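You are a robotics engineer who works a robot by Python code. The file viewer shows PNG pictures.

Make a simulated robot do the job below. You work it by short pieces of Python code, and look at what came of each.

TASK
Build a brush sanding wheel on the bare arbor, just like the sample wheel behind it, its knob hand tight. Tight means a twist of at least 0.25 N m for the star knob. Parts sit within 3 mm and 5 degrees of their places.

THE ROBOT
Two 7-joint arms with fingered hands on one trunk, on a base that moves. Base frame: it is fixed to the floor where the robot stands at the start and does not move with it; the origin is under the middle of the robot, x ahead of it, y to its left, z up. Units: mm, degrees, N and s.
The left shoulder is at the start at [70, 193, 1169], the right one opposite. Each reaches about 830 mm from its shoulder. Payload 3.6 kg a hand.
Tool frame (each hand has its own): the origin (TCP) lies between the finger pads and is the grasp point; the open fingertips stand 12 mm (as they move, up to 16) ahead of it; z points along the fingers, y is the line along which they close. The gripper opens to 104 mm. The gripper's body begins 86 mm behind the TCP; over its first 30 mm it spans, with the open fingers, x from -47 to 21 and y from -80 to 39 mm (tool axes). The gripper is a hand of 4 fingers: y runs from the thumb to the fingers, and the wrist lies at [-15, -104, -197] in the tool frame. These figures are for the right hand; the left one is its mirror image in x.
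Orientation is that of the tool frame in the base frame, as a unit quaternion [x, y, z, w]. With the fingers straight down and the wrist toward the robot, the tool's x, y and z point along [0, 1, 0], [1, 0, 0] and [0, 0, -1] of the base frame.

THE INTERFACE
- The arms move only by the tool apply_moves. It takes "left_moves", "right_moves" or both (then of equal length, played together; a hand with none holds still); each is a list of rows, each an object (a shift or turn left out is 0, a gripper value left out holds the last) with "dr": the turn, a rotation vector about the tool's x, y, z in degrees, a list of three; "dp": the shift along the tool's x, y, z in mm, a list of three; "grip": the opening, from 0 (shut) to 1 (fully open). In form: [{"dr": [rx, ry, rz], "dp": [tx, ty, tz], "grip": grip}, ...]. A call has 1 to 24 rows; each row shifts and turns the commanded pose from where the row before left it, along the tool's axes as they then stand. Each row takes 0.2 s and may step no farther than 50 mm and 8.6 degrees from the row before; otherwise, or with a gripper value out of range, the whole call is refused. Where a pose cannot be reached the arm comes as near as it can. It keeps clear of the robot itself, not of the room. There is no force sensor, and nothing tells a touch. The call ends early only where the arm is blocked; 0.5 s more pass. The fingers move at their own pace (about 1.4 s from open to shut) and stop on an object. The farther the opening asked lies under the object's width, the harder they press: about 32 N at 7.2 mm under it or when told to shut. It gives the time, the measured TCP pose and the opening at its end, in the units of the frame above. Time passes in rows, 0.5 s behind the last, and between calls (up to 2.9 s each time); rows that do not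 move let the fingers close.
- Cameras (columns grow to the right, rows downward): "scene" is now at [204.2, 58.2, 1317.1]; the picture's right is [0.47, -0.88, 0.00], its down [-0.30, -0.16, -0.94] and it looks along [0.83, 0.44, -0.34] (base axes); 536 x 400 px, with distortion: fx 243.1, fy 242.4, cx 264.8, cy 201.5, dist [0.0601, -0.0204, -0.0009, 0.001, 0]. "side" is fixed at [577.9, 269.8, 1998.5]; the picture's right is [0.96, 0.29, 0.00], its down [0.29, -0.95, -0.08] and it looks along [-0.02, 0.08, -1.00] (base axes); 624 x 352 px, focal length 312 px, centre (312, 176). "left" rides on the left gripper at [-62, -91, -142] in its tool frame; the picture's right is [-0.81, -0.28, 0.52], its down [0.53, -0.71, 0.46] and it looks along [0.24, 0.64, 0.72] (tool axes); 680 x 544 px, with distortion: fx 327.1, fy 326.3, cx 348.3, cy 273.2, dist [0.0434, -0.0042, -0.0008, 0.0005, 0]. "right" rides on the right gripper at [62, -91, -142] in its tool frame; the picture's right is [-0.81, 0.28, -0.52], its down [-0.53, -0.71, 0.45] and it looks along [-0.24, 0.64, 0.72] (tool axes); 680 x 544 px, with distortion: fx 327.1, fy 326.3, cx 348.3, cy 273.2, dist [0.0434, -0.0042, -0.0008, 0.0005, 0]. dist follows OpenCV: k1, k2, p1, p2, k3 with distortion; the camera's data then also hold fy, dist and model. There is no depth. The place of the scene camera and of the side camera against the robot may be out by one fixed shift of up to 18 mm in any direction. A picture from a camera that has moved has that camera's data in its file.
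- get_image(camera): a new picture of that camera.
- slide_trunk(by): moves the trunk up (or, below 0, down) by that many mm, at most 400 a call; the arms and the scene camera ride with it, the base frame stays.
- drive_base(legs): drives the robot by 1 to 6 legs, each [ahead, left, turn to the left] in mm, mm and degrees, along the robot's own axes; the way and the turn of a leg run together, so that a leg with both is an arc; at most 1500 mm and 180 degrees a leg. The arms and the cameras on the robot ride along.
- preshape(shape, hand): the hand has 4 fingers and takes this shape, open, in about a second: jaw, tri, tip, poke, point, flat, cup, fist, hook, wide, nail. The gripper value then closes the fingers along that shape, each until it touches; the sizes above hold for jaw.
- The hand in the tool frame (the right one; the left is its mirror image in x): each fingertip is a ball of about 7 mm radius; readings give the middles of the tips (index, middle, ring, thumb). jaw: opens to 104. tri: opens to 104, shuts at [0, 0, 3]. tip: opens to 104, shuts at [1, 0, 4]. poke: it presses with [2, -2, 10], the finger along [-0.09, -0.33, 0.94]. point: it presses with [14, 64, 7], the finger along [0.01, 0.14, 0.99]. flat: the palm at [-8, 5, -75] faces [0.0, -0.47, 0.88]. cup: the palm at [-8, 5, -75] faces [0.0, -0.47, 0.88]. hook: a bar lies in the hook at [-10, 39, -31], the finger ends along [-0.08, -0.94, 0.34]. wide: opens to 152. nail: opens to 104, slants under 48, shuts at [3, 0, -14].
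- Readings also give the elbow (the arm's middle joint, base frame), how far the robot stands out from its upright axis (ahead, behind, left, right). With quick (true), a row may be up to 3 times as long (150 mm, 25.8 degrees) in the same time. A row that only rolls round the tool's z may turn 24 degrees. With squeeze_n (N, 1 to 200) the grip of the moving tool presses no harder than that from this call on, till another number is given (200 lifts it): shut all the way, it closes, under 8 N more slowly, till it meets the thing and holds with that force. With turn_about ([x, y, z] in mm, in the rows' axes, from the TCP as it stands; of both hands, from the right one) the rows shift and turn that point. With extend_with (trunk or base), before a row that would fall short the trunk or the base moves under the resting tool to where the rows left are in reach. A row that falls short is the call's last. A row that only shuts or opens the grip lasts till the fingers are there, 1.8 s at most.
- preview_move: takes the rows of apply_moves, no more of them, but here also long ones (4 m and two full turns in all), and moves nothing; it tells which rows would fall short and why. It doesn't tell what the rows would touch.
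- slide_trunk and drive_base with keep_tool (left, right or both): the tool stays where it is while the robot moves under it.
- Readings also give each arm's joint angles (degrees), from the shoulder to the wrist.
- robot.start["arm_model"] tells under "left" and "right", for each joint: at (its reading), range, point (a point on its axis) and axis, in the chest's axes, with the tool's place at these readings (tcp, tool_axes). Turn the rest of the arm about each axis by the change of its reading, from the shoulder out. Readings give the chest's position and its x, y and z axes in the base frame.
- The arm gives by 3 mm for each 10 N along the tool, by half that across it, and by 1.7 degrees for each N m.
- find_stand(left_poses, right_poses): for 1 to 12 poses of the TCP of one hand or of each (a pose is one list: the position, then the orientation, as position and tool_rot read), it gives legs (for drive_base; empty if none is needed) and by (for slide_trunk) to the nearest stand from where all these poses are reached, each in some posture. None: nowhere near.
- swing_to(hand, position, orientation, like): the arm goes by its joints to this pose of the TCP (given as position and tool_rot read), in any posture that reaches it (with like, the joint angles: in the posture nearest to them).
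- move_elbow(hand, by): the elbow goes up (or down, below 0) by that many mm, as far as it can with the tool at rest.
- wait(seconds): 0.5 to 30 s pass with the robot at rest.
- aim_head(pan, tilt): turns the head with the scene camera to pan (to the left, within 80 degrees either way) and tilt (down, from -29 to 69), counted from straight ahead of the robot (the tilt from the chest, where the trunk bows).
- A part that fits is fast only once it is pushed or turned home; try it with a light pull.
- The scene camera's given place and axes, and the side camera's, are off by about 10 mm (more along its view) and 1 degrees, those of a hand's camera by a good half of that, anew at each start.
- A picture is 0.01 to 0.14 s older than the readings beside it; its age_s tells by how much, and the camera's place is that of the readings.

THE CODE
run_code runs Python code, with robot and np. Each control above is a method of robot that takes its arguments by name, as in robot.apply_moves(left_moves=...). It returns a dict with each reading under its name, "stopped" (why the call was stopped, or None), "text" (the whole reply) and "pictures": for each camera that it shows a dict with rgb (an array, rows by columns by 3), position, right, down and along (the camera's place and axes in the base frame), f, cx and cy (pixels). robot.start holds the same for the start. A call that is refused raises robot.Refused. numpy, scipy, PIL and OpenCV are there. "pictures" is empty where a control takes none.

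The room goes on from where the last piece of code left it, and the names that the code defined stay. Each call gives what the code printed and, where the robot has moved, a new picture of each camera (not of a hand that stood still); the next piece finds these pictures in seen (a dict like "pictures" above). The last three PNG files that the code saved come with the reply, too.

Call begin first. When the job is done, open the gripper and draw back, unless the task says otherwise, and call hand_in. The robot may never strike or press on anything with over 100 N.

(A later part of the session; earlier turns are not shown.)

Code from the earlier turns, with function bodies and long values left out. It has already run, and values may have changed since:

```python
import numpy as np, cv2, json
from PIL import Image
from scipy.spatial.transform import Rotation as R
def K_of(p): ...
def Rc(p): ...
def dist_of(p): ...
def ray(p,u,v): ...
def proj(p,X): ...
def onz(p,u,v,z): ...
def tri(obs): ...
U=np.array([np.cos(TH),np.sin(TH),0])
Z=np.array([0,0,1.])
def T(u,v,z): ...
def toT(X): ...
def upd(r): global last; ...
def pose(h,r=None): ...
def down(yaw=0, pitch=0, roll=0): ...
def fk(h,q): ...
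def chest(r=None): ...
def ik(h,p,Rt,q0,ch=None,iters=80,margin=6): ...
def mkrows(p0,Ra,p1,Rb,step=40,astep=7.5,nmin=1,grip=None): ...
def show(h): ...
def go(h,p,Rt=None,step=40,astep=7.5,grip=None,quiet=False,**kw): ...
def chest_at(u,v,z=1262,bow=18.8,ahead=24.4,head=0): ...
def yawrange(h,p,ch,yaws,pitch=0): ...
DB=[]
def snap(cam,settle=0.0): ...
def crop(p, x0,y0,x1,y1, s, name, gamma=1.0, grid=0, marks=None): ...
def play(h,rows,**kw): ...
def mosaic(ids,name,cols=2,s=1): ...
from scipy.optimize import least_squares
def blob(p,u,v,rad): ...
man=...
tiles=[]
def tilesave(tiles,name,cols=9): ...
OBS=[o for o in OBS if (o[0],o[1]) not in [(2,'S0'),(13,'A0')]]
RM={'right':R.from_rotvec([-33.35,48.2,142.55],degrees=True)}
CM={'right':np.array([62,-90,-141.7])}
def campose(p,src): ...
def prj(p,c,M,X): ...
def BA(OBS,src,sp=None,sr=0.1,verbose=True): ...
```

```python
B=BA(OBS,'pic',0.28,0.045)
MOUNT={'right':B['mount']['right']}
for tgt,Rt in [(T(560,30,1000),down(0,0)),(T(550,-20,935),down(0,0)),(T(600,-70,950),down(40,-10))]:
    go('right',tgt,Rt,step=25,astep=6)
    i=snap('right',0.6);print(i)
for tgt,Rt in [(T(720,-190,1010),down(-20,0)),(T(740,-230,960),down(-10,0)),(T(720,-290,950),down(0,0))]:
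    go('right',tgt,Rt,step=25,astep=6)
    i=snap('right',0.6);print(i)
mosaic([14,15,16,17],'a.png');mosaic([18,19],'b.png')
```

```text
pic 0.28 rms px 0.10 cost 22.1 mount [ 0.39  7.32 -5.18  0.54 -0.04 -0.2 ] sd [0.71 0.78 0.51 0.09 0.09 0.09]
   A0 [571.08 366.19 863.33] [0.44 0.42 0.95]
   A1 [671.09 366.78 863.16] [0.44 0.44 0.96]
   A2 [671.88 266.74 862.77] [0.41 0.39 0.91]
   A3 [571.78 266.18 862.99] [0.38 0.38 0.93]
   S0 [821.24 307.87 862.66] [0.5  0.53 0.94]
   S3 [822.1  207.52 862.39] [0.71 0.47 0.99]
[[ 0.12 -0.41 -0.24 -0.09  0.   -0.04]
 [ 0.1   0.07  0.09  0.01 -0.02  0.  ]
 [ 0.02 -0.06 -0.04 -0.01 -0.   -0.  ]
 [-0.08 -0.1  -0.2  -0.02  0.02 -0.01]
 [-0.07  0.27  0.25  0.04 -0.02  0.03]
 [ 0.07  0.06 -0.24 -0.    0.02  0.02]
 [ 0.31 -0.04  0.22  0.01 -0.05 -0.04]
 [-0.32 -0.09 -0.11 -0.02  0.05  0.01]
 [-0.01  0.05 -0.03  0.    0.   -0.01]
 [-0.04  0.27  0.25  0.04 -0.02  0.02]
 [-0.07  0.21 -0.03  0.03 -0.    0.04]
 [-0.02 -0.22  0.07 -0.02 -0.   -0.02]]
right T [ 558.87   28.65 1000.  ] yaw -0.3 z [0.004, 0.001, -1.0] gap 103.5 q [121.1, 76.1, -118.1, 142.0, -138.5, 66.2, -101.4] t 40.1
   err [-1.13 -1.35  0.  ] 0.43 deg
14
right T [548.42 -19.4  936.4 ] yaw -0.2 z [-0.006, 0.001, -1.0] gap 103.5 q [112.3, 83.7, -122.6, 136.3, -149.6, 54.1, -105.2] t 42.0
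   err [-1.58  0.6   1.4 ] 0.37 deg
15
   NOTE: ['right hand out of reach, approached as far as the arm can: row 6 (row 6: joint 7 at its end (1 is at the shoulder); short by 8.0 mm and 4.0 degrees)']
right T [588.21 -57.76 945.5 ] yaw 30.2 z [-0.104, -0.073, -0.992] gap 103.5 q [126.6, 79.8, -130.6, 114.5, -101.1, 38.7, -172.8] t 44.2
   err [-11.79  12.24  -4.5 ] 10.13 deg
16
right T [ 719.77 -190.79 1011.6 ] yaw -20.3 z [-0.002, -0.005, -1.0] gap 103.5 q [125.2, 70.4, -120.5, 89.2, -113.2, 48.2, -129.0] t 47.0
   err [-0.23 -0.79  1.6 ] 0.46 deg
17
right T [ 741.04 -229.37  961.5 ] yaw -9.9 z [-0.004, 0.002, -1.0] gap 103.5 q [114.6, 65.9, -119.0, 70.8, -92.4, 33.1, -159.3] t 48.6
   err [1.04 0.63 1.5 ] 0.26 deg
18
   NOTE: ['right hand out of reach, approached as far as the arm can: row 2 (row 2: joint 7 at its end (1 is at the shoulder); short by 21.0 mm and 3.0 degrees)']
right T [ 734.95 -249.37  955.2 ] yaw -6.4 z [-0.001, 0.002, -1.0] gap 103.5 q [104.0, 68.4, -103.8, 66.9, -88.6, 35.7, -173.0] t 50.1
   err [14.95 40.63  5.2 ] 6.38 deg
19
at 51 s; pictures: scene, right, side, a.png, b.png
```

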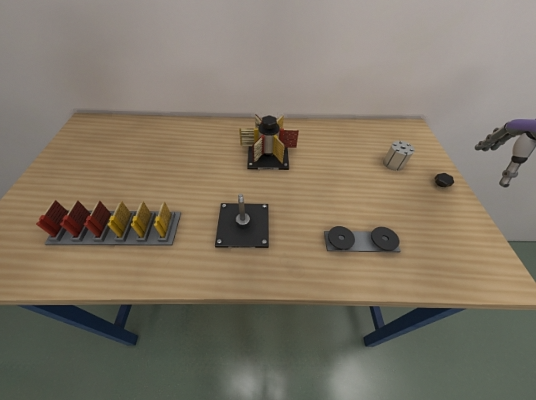

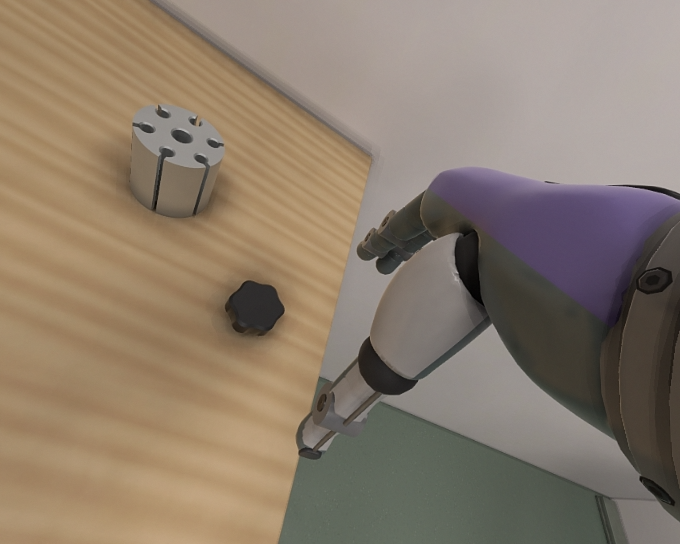

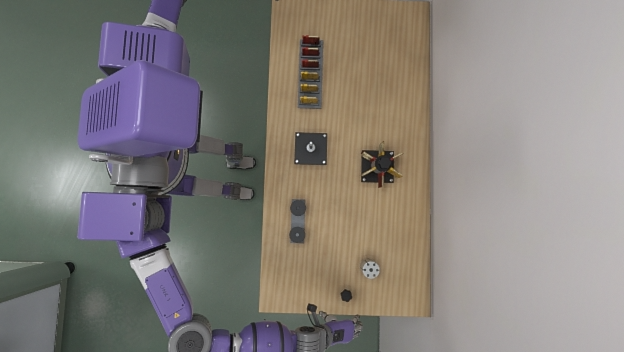

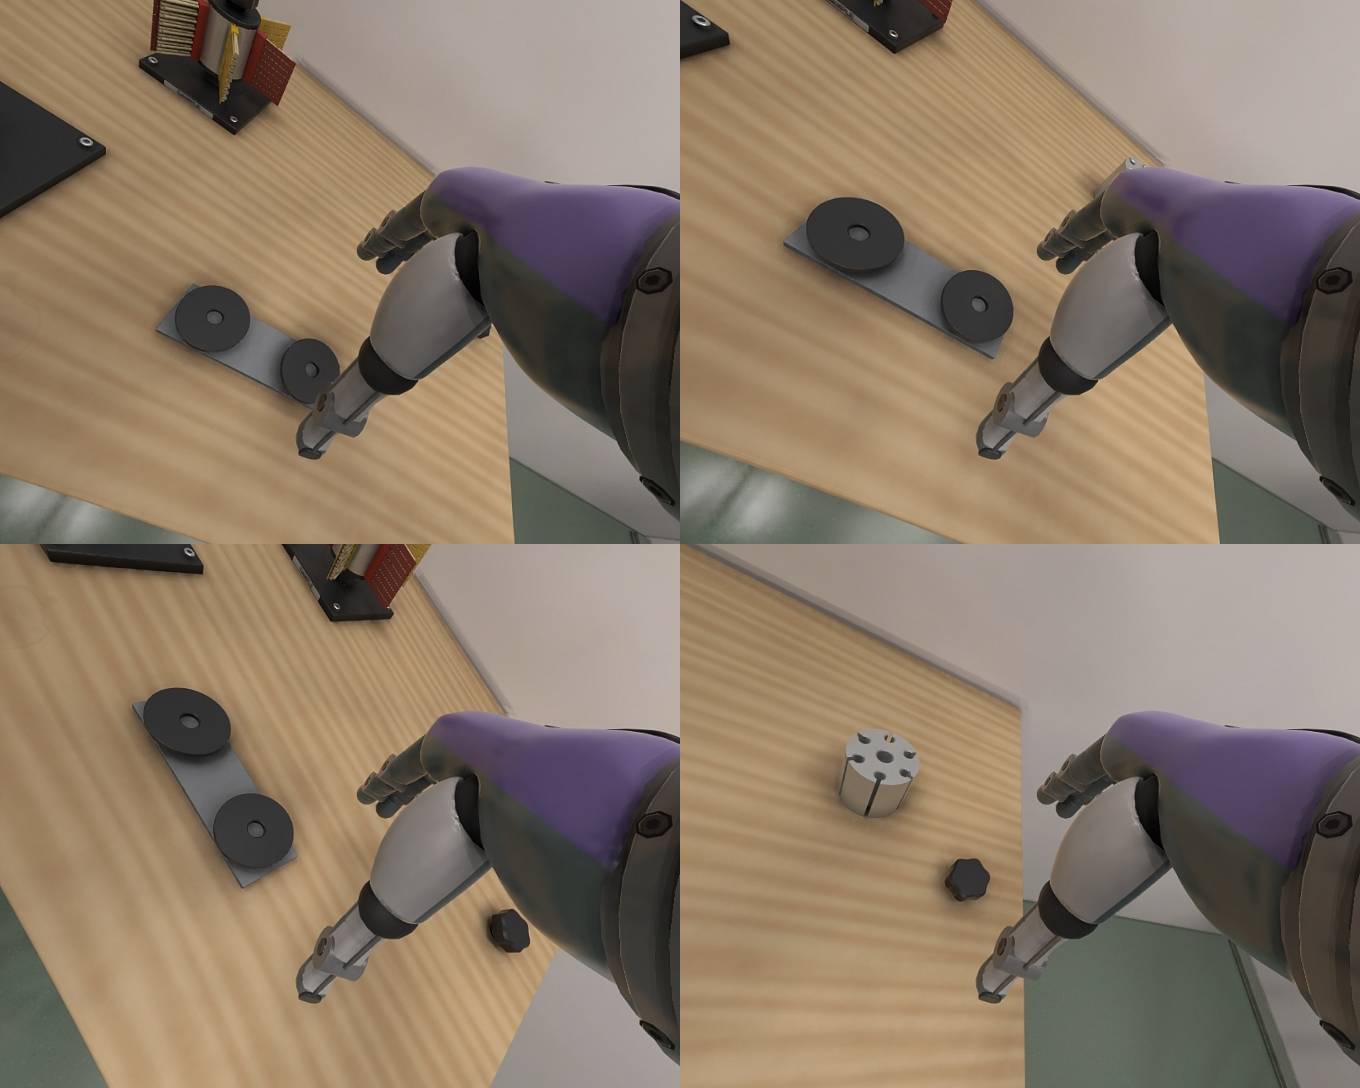

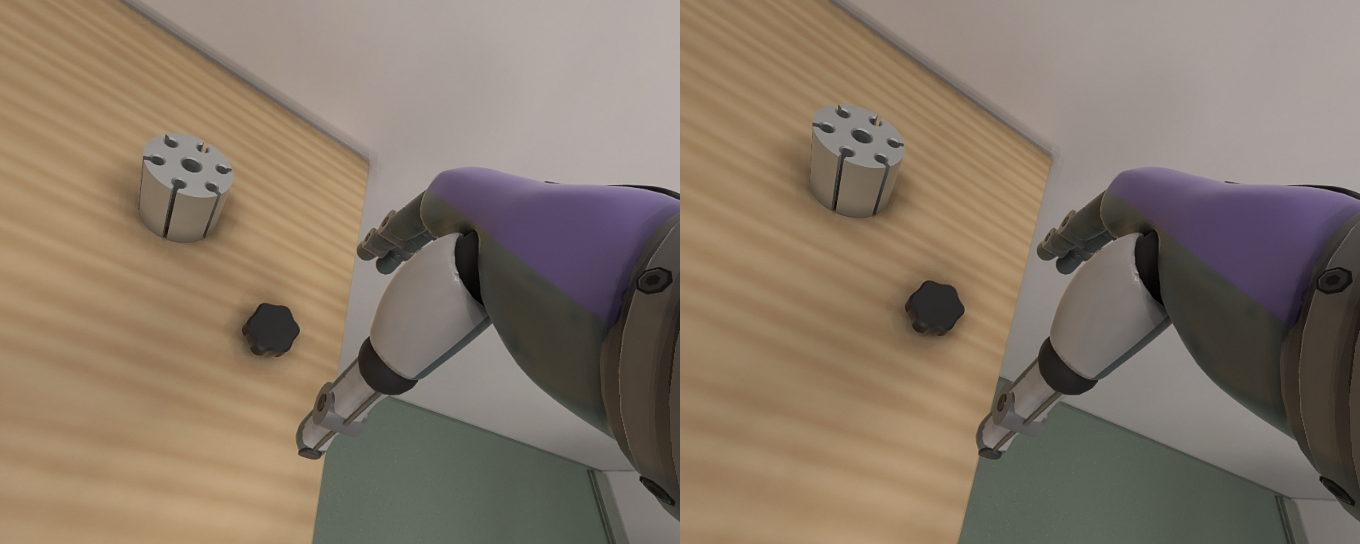

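```python
def cal(p):
    if isinstance(p,(int,np.integer)): p=DB[p]
    if p.get('cal') or p.get('cam') not in MOUNT: return p
    m=MOUNT[p['cam']]; M=Rc(p); q=dict(p); q['position']=p['position']+M@m[:3]; M=M@R.from_rotvec(m[3:],degrees=True).as_matrix()
    q['right'],q['down'],q['along']=M.T; q['cal']=True; return q
crop(DB[19],115,90,300,345,5,'a.png',0.8,grid=20)
crop(DB[8],240,130,360,260,8,'b.png',0.7,grid=20)
crop(DB[15],90,180,345,370,5,'c.png',0.6,grid=20)
```

```text
at 51 s; pictures: a.png, b.png, c.png
```

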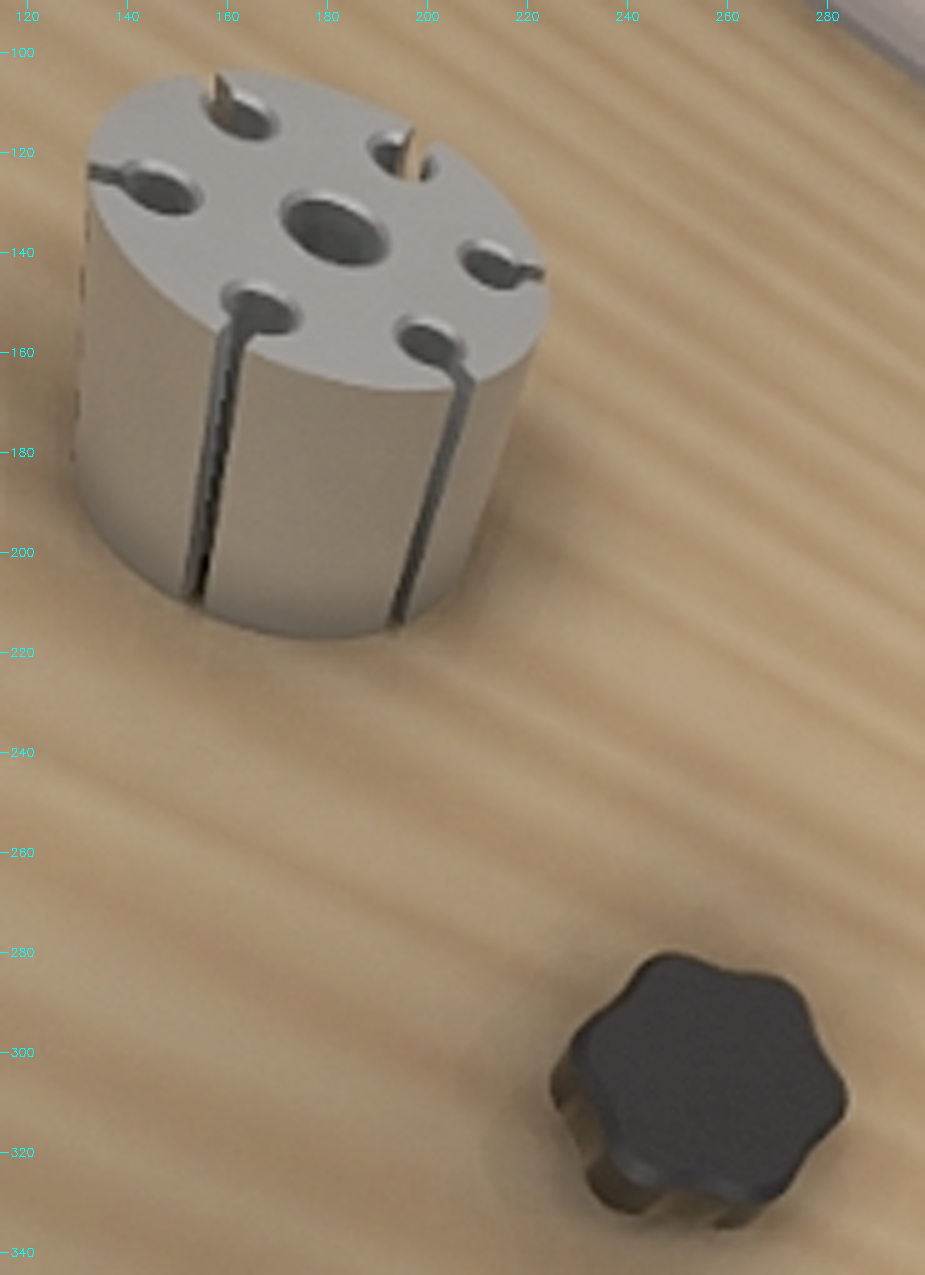

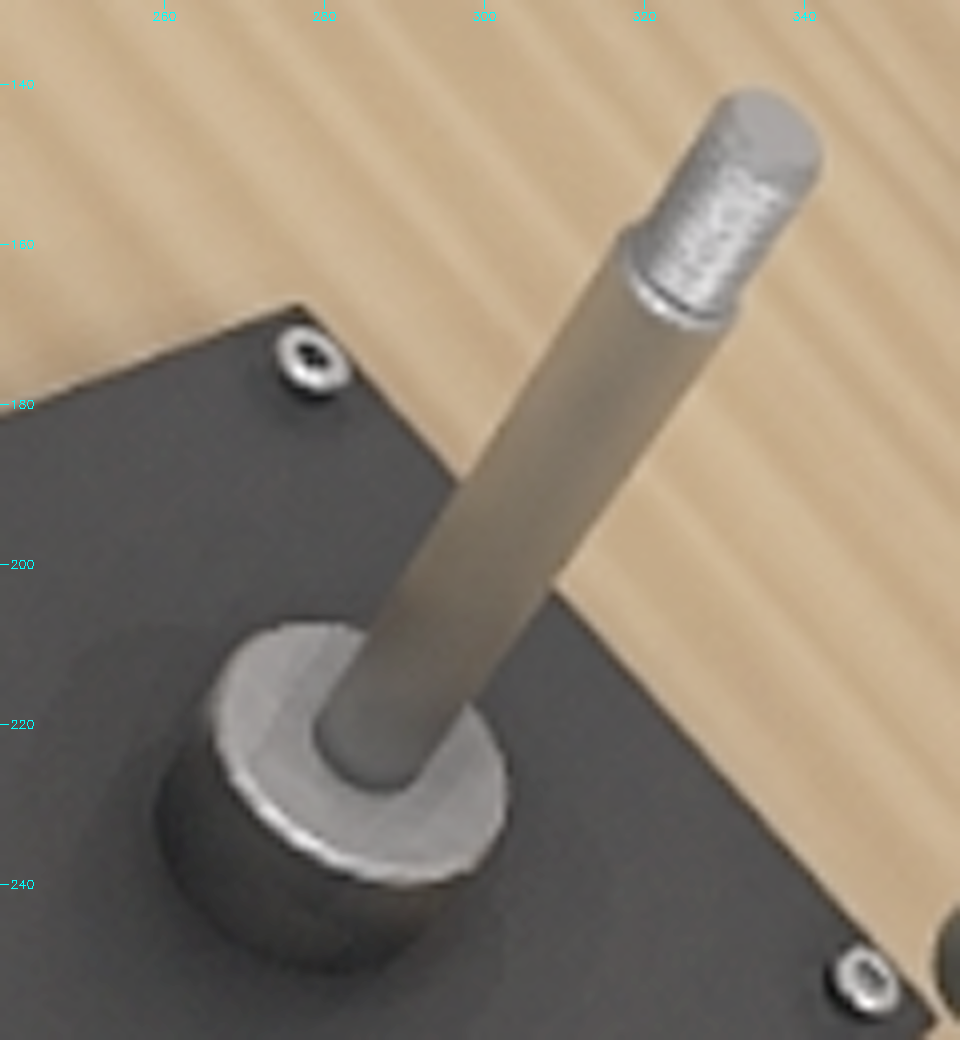

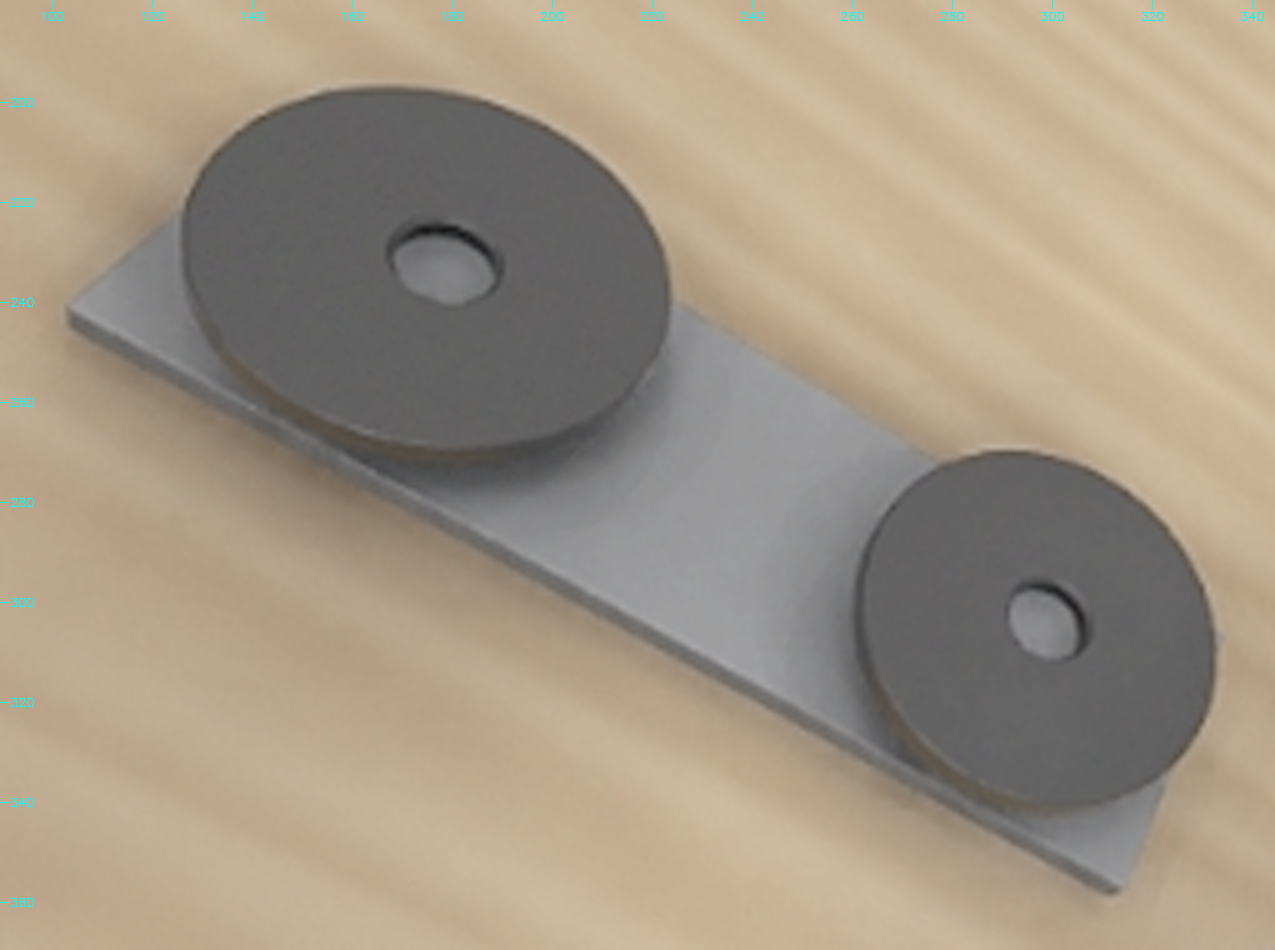

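```python
from scipy.ndimage import map_coordinates, gaussian_filter1d
def P2(p,X): return prj(p,np.array(p['position'],float),np.array([p['right'],p['down'],p['along']]).T,X)
def edge_find(p,X,Tn,w,sign=0):
    a=P2(p,X);t=P2(p,X+Tn*0.1)-a;t/=np.linalg.norm(t,axis=1)[:,None]+1e-12;n=np.stack([t[:,1],-t[:,0]],1)
    s=np.arange(-w-1.5,w+1.51,0.25)
    if '_f' not in p: p['_f']=cv2.GaussianBlur(np.sqrt(p['rgb'].astype(np.float32))*16,(0,0),0.5)
    prof=0
    for k in(-1,0,1):
        pts=a[:,None,:]+s[None,:,None]*n[:,None,:]+k*0.7*t[:,None,:]
        prof=prof+np.stack([map_coordinates(p['_f'][...,c],[pts[...,1],pts[...,0]],order=1,mode='nearest') for c in range(3)],-1)/3
    g=gaussian_filter1d(prof,2,axis=1,order=1)*4
    if sign: gm=np.clip(sign*g.sum(-1)/3**.5,0,None)
    else: gm=np.linalg.norm(g,axis=-1)
    gm2=gm*(np.abs(s)<=w)[None,:]
    k=gm2.argmax(1);idx=np.arange(len(k)); y0,y1,y2=gm[idx,k-1],gm[idx,k],gm[idx,np.minimum(k+1,len(s)-1)]
    off=s[k]+0.25*np.clip(0.5*(y0-y2)/(y0-2*y1+y2-1e-9),-1,1)
    H,W=p['rgb'].shape[:2]
    ok=(y1>=y0)&(y1>=y2)&(y1>4)&(a[:,0]>2)&(a[:,0]<W-3)&(a[:,1]>2)&(a[:,1]<H-3)
    return a+off[:,None]*n,n,ok
def efit(model,x0,ws=(4,2.5,1.5,1.2),prior=None,verbose=True):
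    x=np.array(x0,float); x00=x.copy()
    for w in ws:
        segs=model(x); found=[edge_find(s[0],s[1],s[2],w,s[3] if len(s)>3 else 0) for s in segs]
        def f(x):
            out=[(((P2(s[0],s[1])-e)*n).sum(1))[ok] for s,(e,n,ok) in zip(model(x),found)]
            if prior is not None: out.append((x-x00)/np.array(prior)*0.3)
            return np.concatenate(out)
        s=least_squares(f,x,loss='soft_l1' if w>2 else 'cauchy',f_scale=0.35); x=s.x
    if verbose: print('fit',x,'n',len(s.fun),'mad %.2f'%np.median(np.abs(s.fun)))
    return x
def frame(n):
    n=np.array(n,float);n/=np.linalg.norm(n);a=U-n*(U@n);a/=np.linalg.norm(a);return a,np.cross(n,a),n
def circ(p,c,r,a0=0,a1=360,N=40,n=Z,rel=False,sign=0):
    a,b,n=frame(n); t=np.radians(np.linspace(a0,a1,N,endpoint=False)+(a1-a0)/N/2)
    if rel: d=p['position']-c; t=t+np.arctan2(d@b,d@a)
    return (p,c+r*(np.cos(t)[:,None]*a+np.sin(t)[:,None]*b),-np.sin(t)[:,None]*a+np.cos(t)[:,None]*b,sign)
def sides(p,c,r,h0,h1,N=12,n=Z,which=(1,-1)):
    a,b,n=frame(n); d=p['position']-c; t0=np.arctan2(d@b,d@a); dt=np.arccos(min(1,r/np.hypot(d@a,d@b))); out=[]
    for sg in which:
        t=t0+sg*dt; e=c+r*(np.cos(t)*a+np.sin(t)*b); out.append((p,e+np.linspace(h0,h1,N)[:,None]*n,np.tile(n,(N,1))))
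    return out
def overlay(segs,name,s=6,pad=12,gamma=0.7,cols=3,size=None):
    ps=[];
    for sg in segs:
        if not any(sg[0] is q for q in ps): ps.append(sg[0])
    tiles=[]
    for p in ps:
        uv=np.vstack([P2(p,sg[1]) for sg in segs if sg[0] is p]); lo=uv.min(0)-pad;hi=uv.max(0)+pad
        sc=s if size is None else size/max(hi-lo)
        lo=np.clip(lo,0,[670,534]);hi=np.maximum(hi,lo+8)
        tiles.append(crop(p,lo[0],lo[1],hi[0],hi[1],sc,None,gamma,marks=uv))
    H=max(t.shape[0] for t in tiles);W=max(t.shape[1] for t in tiles);out=[]
    for t in tiles:
        z=np.zeros((H,W,3),np.uint8);z[:t.shape[0],:t.shape[1]]=t;out.append(z)
    tilesave(out,name,min(cols,len(out)))
def withpose(i,c,M):
    q=dict(DB[i]);q['position']=c;q['right'],q['down'],q['along']=M.T;q['cal']=True;return q
C={i:withpose(i,*B['poses'][i]) for i in B['poses']}
for i in range(14,20): C[i]=cal(i)
print('tip',toT(tri([(C[8],335.5,146),(C[13],203,84),(C[7],230,269),(C[10],303,232)])[0]))
print('collar',toT(tri([(C[8],284.5,223),(C[13],153,146),(C[7],204,314),(C[10],278,261)])[0]))
print('d1',toT(tri([(C[14],214,317),(C[15],178.5,232),(C[16],189,177)])[0]))
print('d2',toT(tri([(C[14],311,369),(C[15],299,304),(C[16],256,285)])[0]))
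print('hub',toT(tri([(C[17],204.5,212),(C[19],181.5,135.5),(C[5],533,515)])[0]))
print('knob',toT(tri([(C[17],289,334),(C[19],256,305),(C[16],514,384)])[0]))
```

```text
tip [621.97 316.57 964.18]
collar [621.63 316.98 878.7 ]
d1 [582.58  94.05 870.43]
d2 [583.85  -1.5  869.68]
hub [ 843.7  -108.7   910.26]
knob [ 765.87 -208.1   871.56]
at 51 s; pictures: none, as the robot has not moved
```

```python
def m_arb(x):
    u,v,zc,rc,rs,zs,rt,zt=x; out=[]
    for i in (7,8,9,10,12,13):
        p=C[i]
        out+=[circ(p,T(u,v,zc),rc,70,130,8,rel=True),circ(p,T(u,v,zc),rc,-130,-70,8,rel=True),circ(p,T(u,v,zc),rs,-70,70,8,rel=True)]
        out+=sides(p,T(u,v,0),rs,zc+25,zs-4)+sides(p,T(u,v,0),rt,zs+5,zt-3,6)+[circ(p,T(u,v,zt),rt-0.5,110,250,8,rel=True)]
        out+=[circ(p,T(u,v,zs),rs,-70,70,8,rel=True)]
    return out
xa=efit(m_arb,[621.7,316.6,878.7,16,6,946,5,964],ws=(2,1.5,1.2))
overlay(m_arb(xa),'a.png',size=480)
def m_disc(views):
    def m(x):
        u,v,z,r,rh=x;out=[]
        for i in views:
            p=C[i];out+=[circ(p,T(u,v,z),r,90,270,24,rel=True),circ(p,T(u,v,z),rh,-70,70,8,rel=True),circ(p,T(u,v,z-4),r,-70,70,16,rel=True)]
        return out
    return m
xd1=efit(m_disc([14,15,16,2]),[582.6,94,871,28,6.3]);xd2=efit(m_disc([15,16,12]),[583.8,-1.5,871,28,6.3])
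overlay(m_disc([14,15,16,2])(xd1)+m_disc([15,16,12])(xd2),'b.png',size=480)
def m_hub(x):
    u,v,z,r,zb,rh,rk,rb,ang=x;out=[]
    for i in (17,18,19):
        p=C[i];out+=[circ(p,T(u,v,z),r,N=48),circ(p,T(u,v,zb),r,-70,70,16,rel=True)]+sides(p,T(u,v,0),r,zb+3,z-3)+[circ(p,T(u,v,z),rh,-80,80,10,rel=True)]
        for k in range(6):
            a=np.radians(ang+60*k); out+=[circ(p,T(u+rk*np.cos(a),v+rk*np.sin(a),z),rb,-80,80,8,rel=True)]
    return out
print([ (toT(onz(C[19],*q,910.3))-[843.7,-108.7,0]) for q in [(162.5,113),(195,120.5),(213,142.5),(200.5,158),(166.5,151.5),(147,127)]])
xh=efit(m_hub,[843.7,-108.7,910.3,28,851,6.5,21,4,0],ws=(2.5,1.5,1.2))
overlay(m_hub(xh),'c.png',size=560)
```

```text
fit [621.46 316.41 879.8   15.73   5.98 949.55   4.93 964.94] n 438 mad 0.17
fit [582.88  94.06 871.88  28.77   6.26] n 157 mad 0.24
fit [583.53  -1.46 869.88  28.76   5.54] n 111 mad 0.23
[array([ 10.52,  17.64, 910.3 ]), array([ 22.26,   0.07, 910.3 ]), array([ 11.56, -18.48, 910.3 ]), array([ -9.57, -18.77, 910.3 ]), array([-20.58,  -0.85, 910.3 ]), array([ -9.66,  17.38, 910.3 ])]
fit [ 846.11 -108.68  908.83   29.08  848.46    6.91   21.1     4.58    0.93] n 271 mad 0.25
at 51 s; pictures: a.png, b.png, c.png
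```

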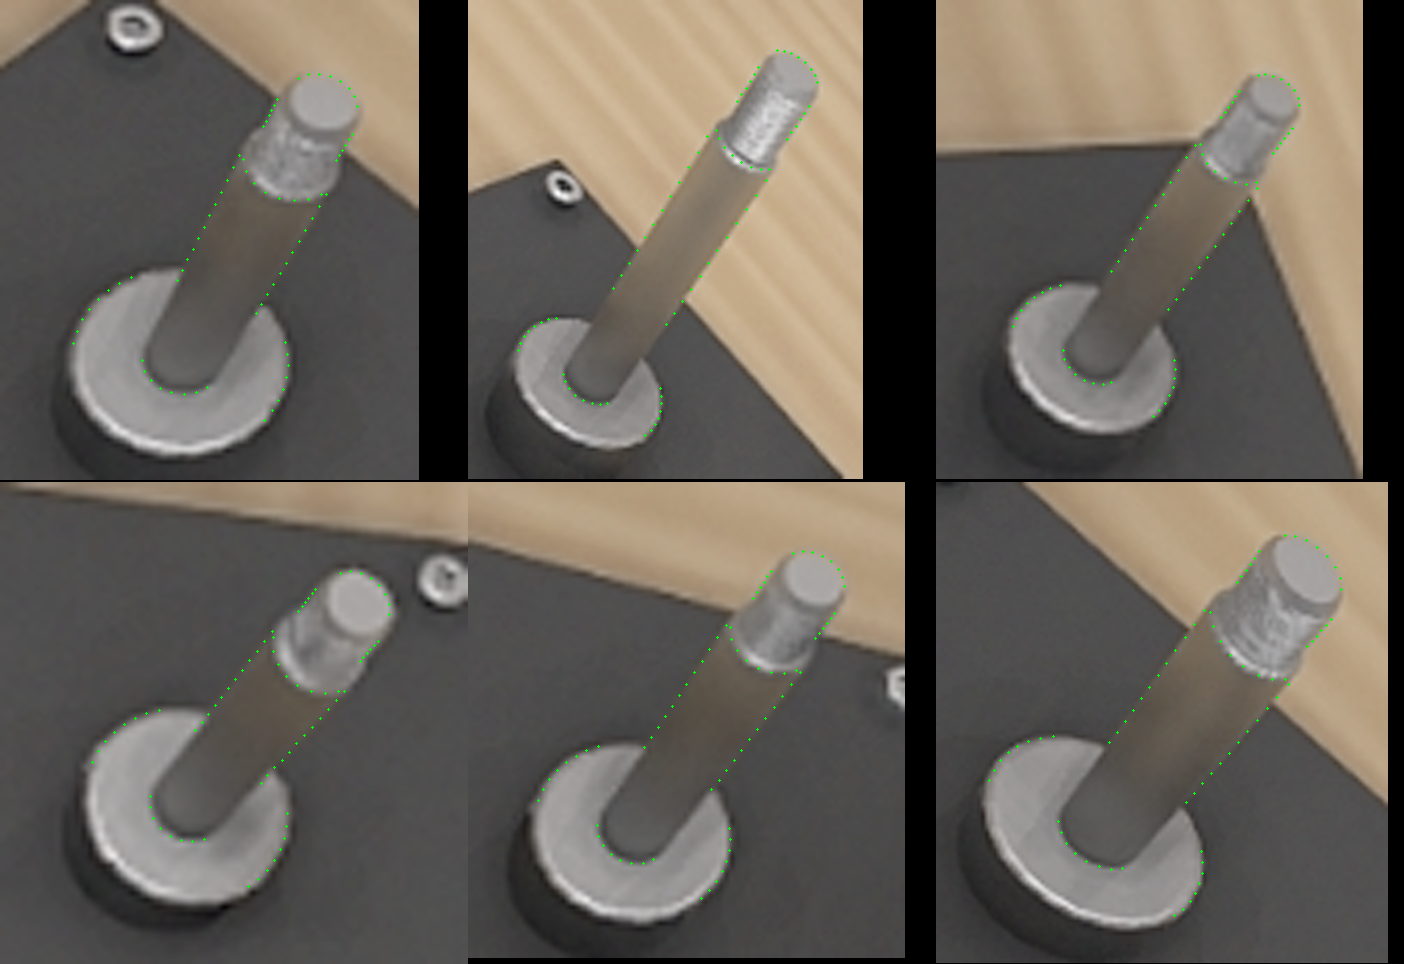

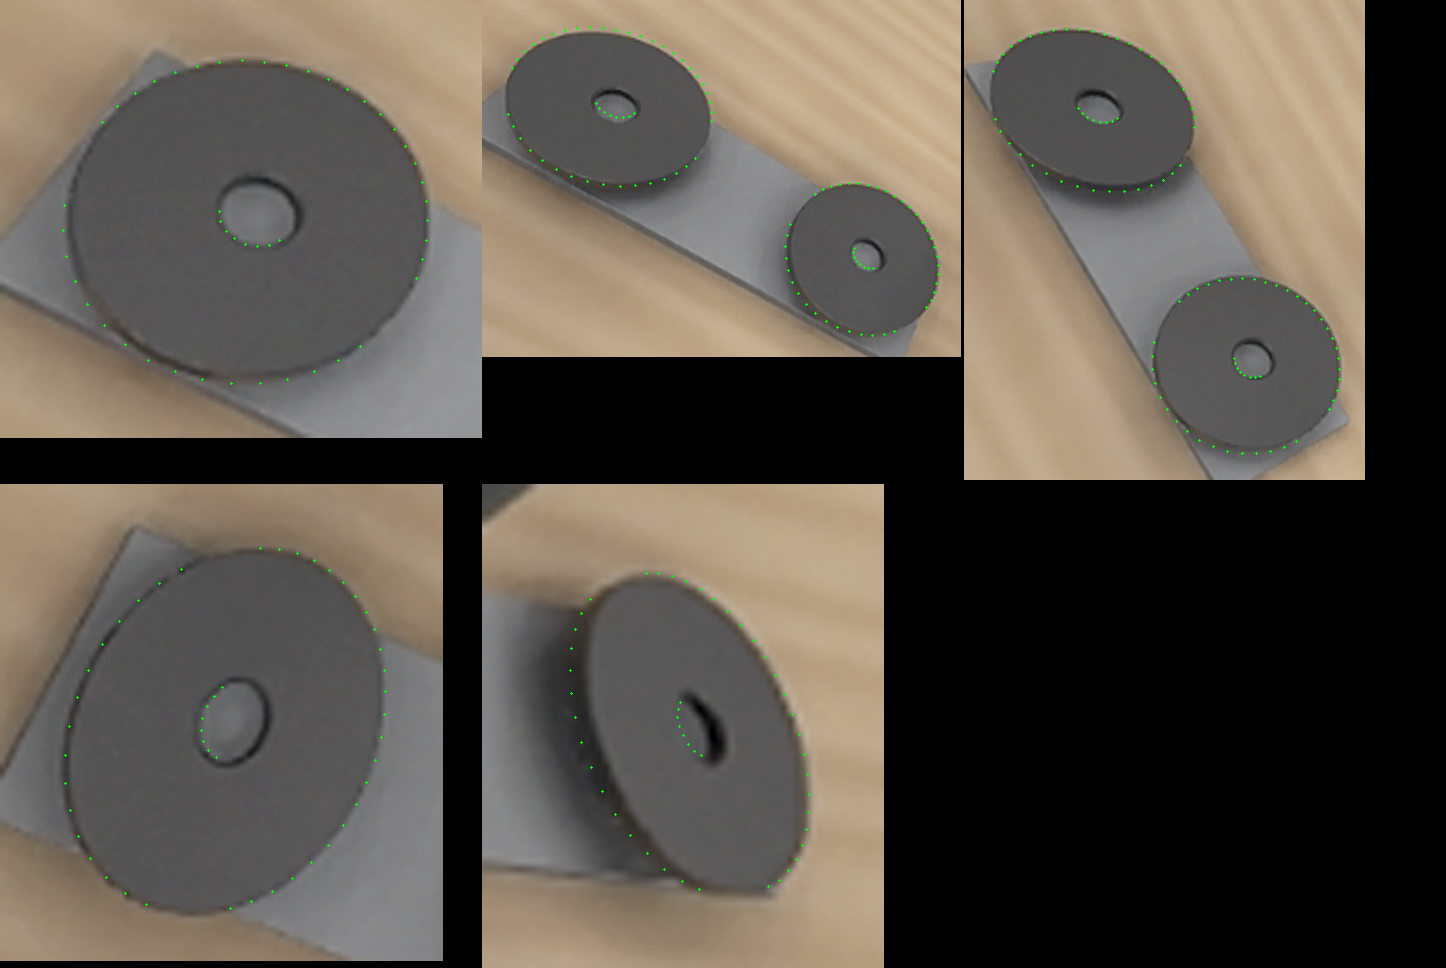

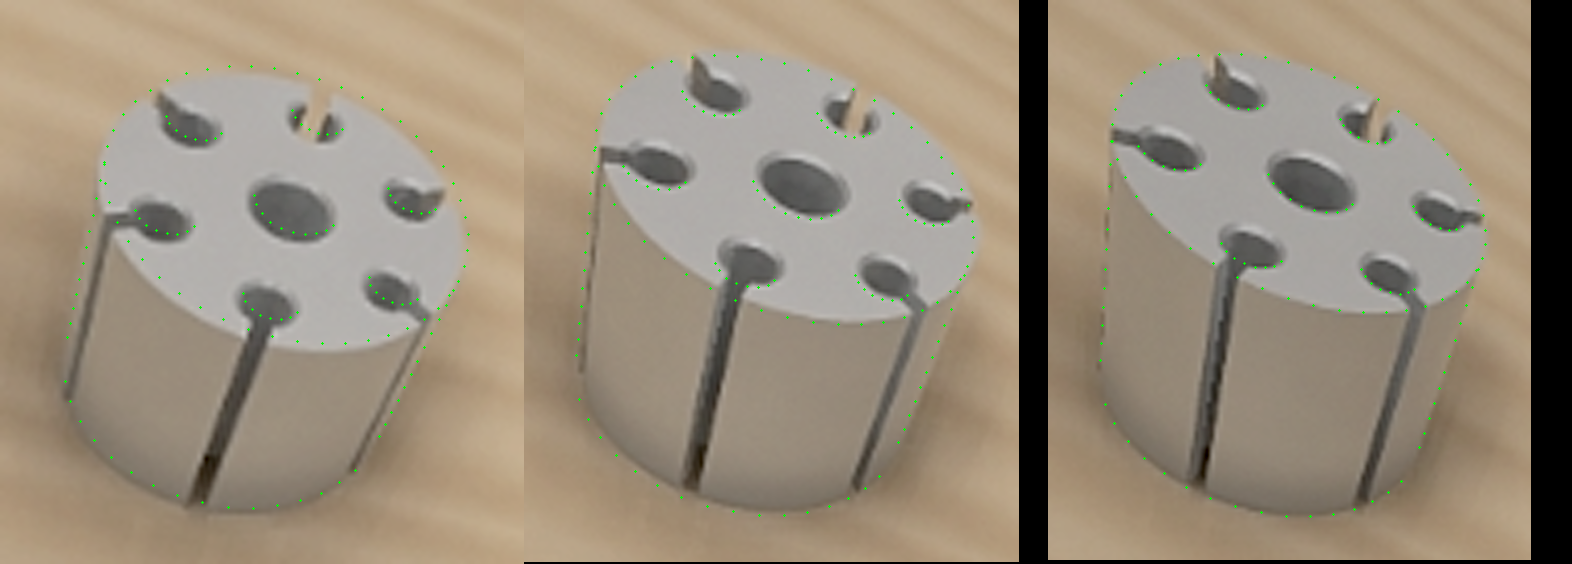

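```python
ARB=T(621.5,316.4,0)
go('right',T(650,-150,1050),down(-10,0),step=30)
ids=[]
for tgt,Rt in [(T(600,680,1030),down(0,0)),(T(600,600,1000),down(-30,0)),(T(590,450,1030),down(-30,0)),(T(600,420,1030),down(-60,-10)),(T(580,380,1030),down(0,-10)),(T(560,400,1000),down(-10,-10,20)),(T(560,410,950),down(-20,0))]:
    go('left',tgt,Rt,step=25,astep=6)
    i=snap('left',0.6);print(i);ids.append(i)
mosaic(ids[:4],'a.png');mosaic(ids[4:],'b.png')
```

```text
right T [ 650.09 -150.27 1051.7 ] yaw -10.2 z [-0.001, -0.003, -1.0] gap 103.5 q [116.2, 84.8, -99.0, 110.2, -114.2, 59.0, -137.4] t 52.5
   err [ 0.09 -0.27  1.7 ] 0.25 deg
left T [ 601.11  679.88 1028.3 ] yaw -0.2 z [-0.001, 0.002, -1.0] gap 104.0 q [3.8, 71.8, 23.2, 114.7, 65.8, -68.4, 17.8] t 54.7
   err [ 1.11 -0.12 -1.7 ] 0.22 deg
20
left T [ 599.26  599.62 1002.  ] yaw -30.1 z [-0.0, 0.006, -1.0] gap 104.0 q [17.0, 75.7, 1.8, 114.8, 81.0, -59.3, -7.4] t 56.7
   err [-0.74 -0.38  2.  ] 0.37 deg
21
left T [ 589.57  451.64 1032.1 ] yaw -29.8 z [0.006, 0.0, -1.0] gap 104.0 q [46.8, 57.9, -22.3, 132.0, 60.2, -80.3, 20.5] t 59.0
   err [-0.43  1.64  2.1 ] 0.40 deg
22
left T [ 600.42  417.77 1029.  ] yaw -59.9 z [-0.095, 0.146, -0.985] gap 104.0 q [64.1, 46.3, -34.4, 116.2, 74.5, -92.2, -8.6] t 61.3
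   err [ 0.42 -2.23 -1.  ] 0.56 deg
23
left T [ 580.96  380.38 1030.3 ] yaw 0.1 z [-0.169, 0.004, -0.986] gap 104.0 q [72.7, 42.6, -51.8, 131.3, 49.2, -106.8, 66.8] t 64.2
   err [0.96 0.38 0.3 ] 0.40 deg
24
left T [558.68 400.89 999.2 ] yaw -9.8 z [-0.106, 0.368, -0.924] gap 104.0 q [86.2, 43.3, -77.3, 134.5, 44.0, -107.9, 62.3] t 66.1
   err [-1.32  0.89 -0.8 ] 0.32 deg
25
left T [561.62 410.87 949.1 ] yaw -20.2 z [0.007, -0.001, -1.0] gap 104.0 q [71.3, 65.1, -74.3, 137.0, 35.3, -65.7, 57.0] t 67.9
   err [ 1.62  0.87 -0.9 ] 0.48 deg
26
at 68 s; pictures: scene, right, left, side, a.png, b.png
```

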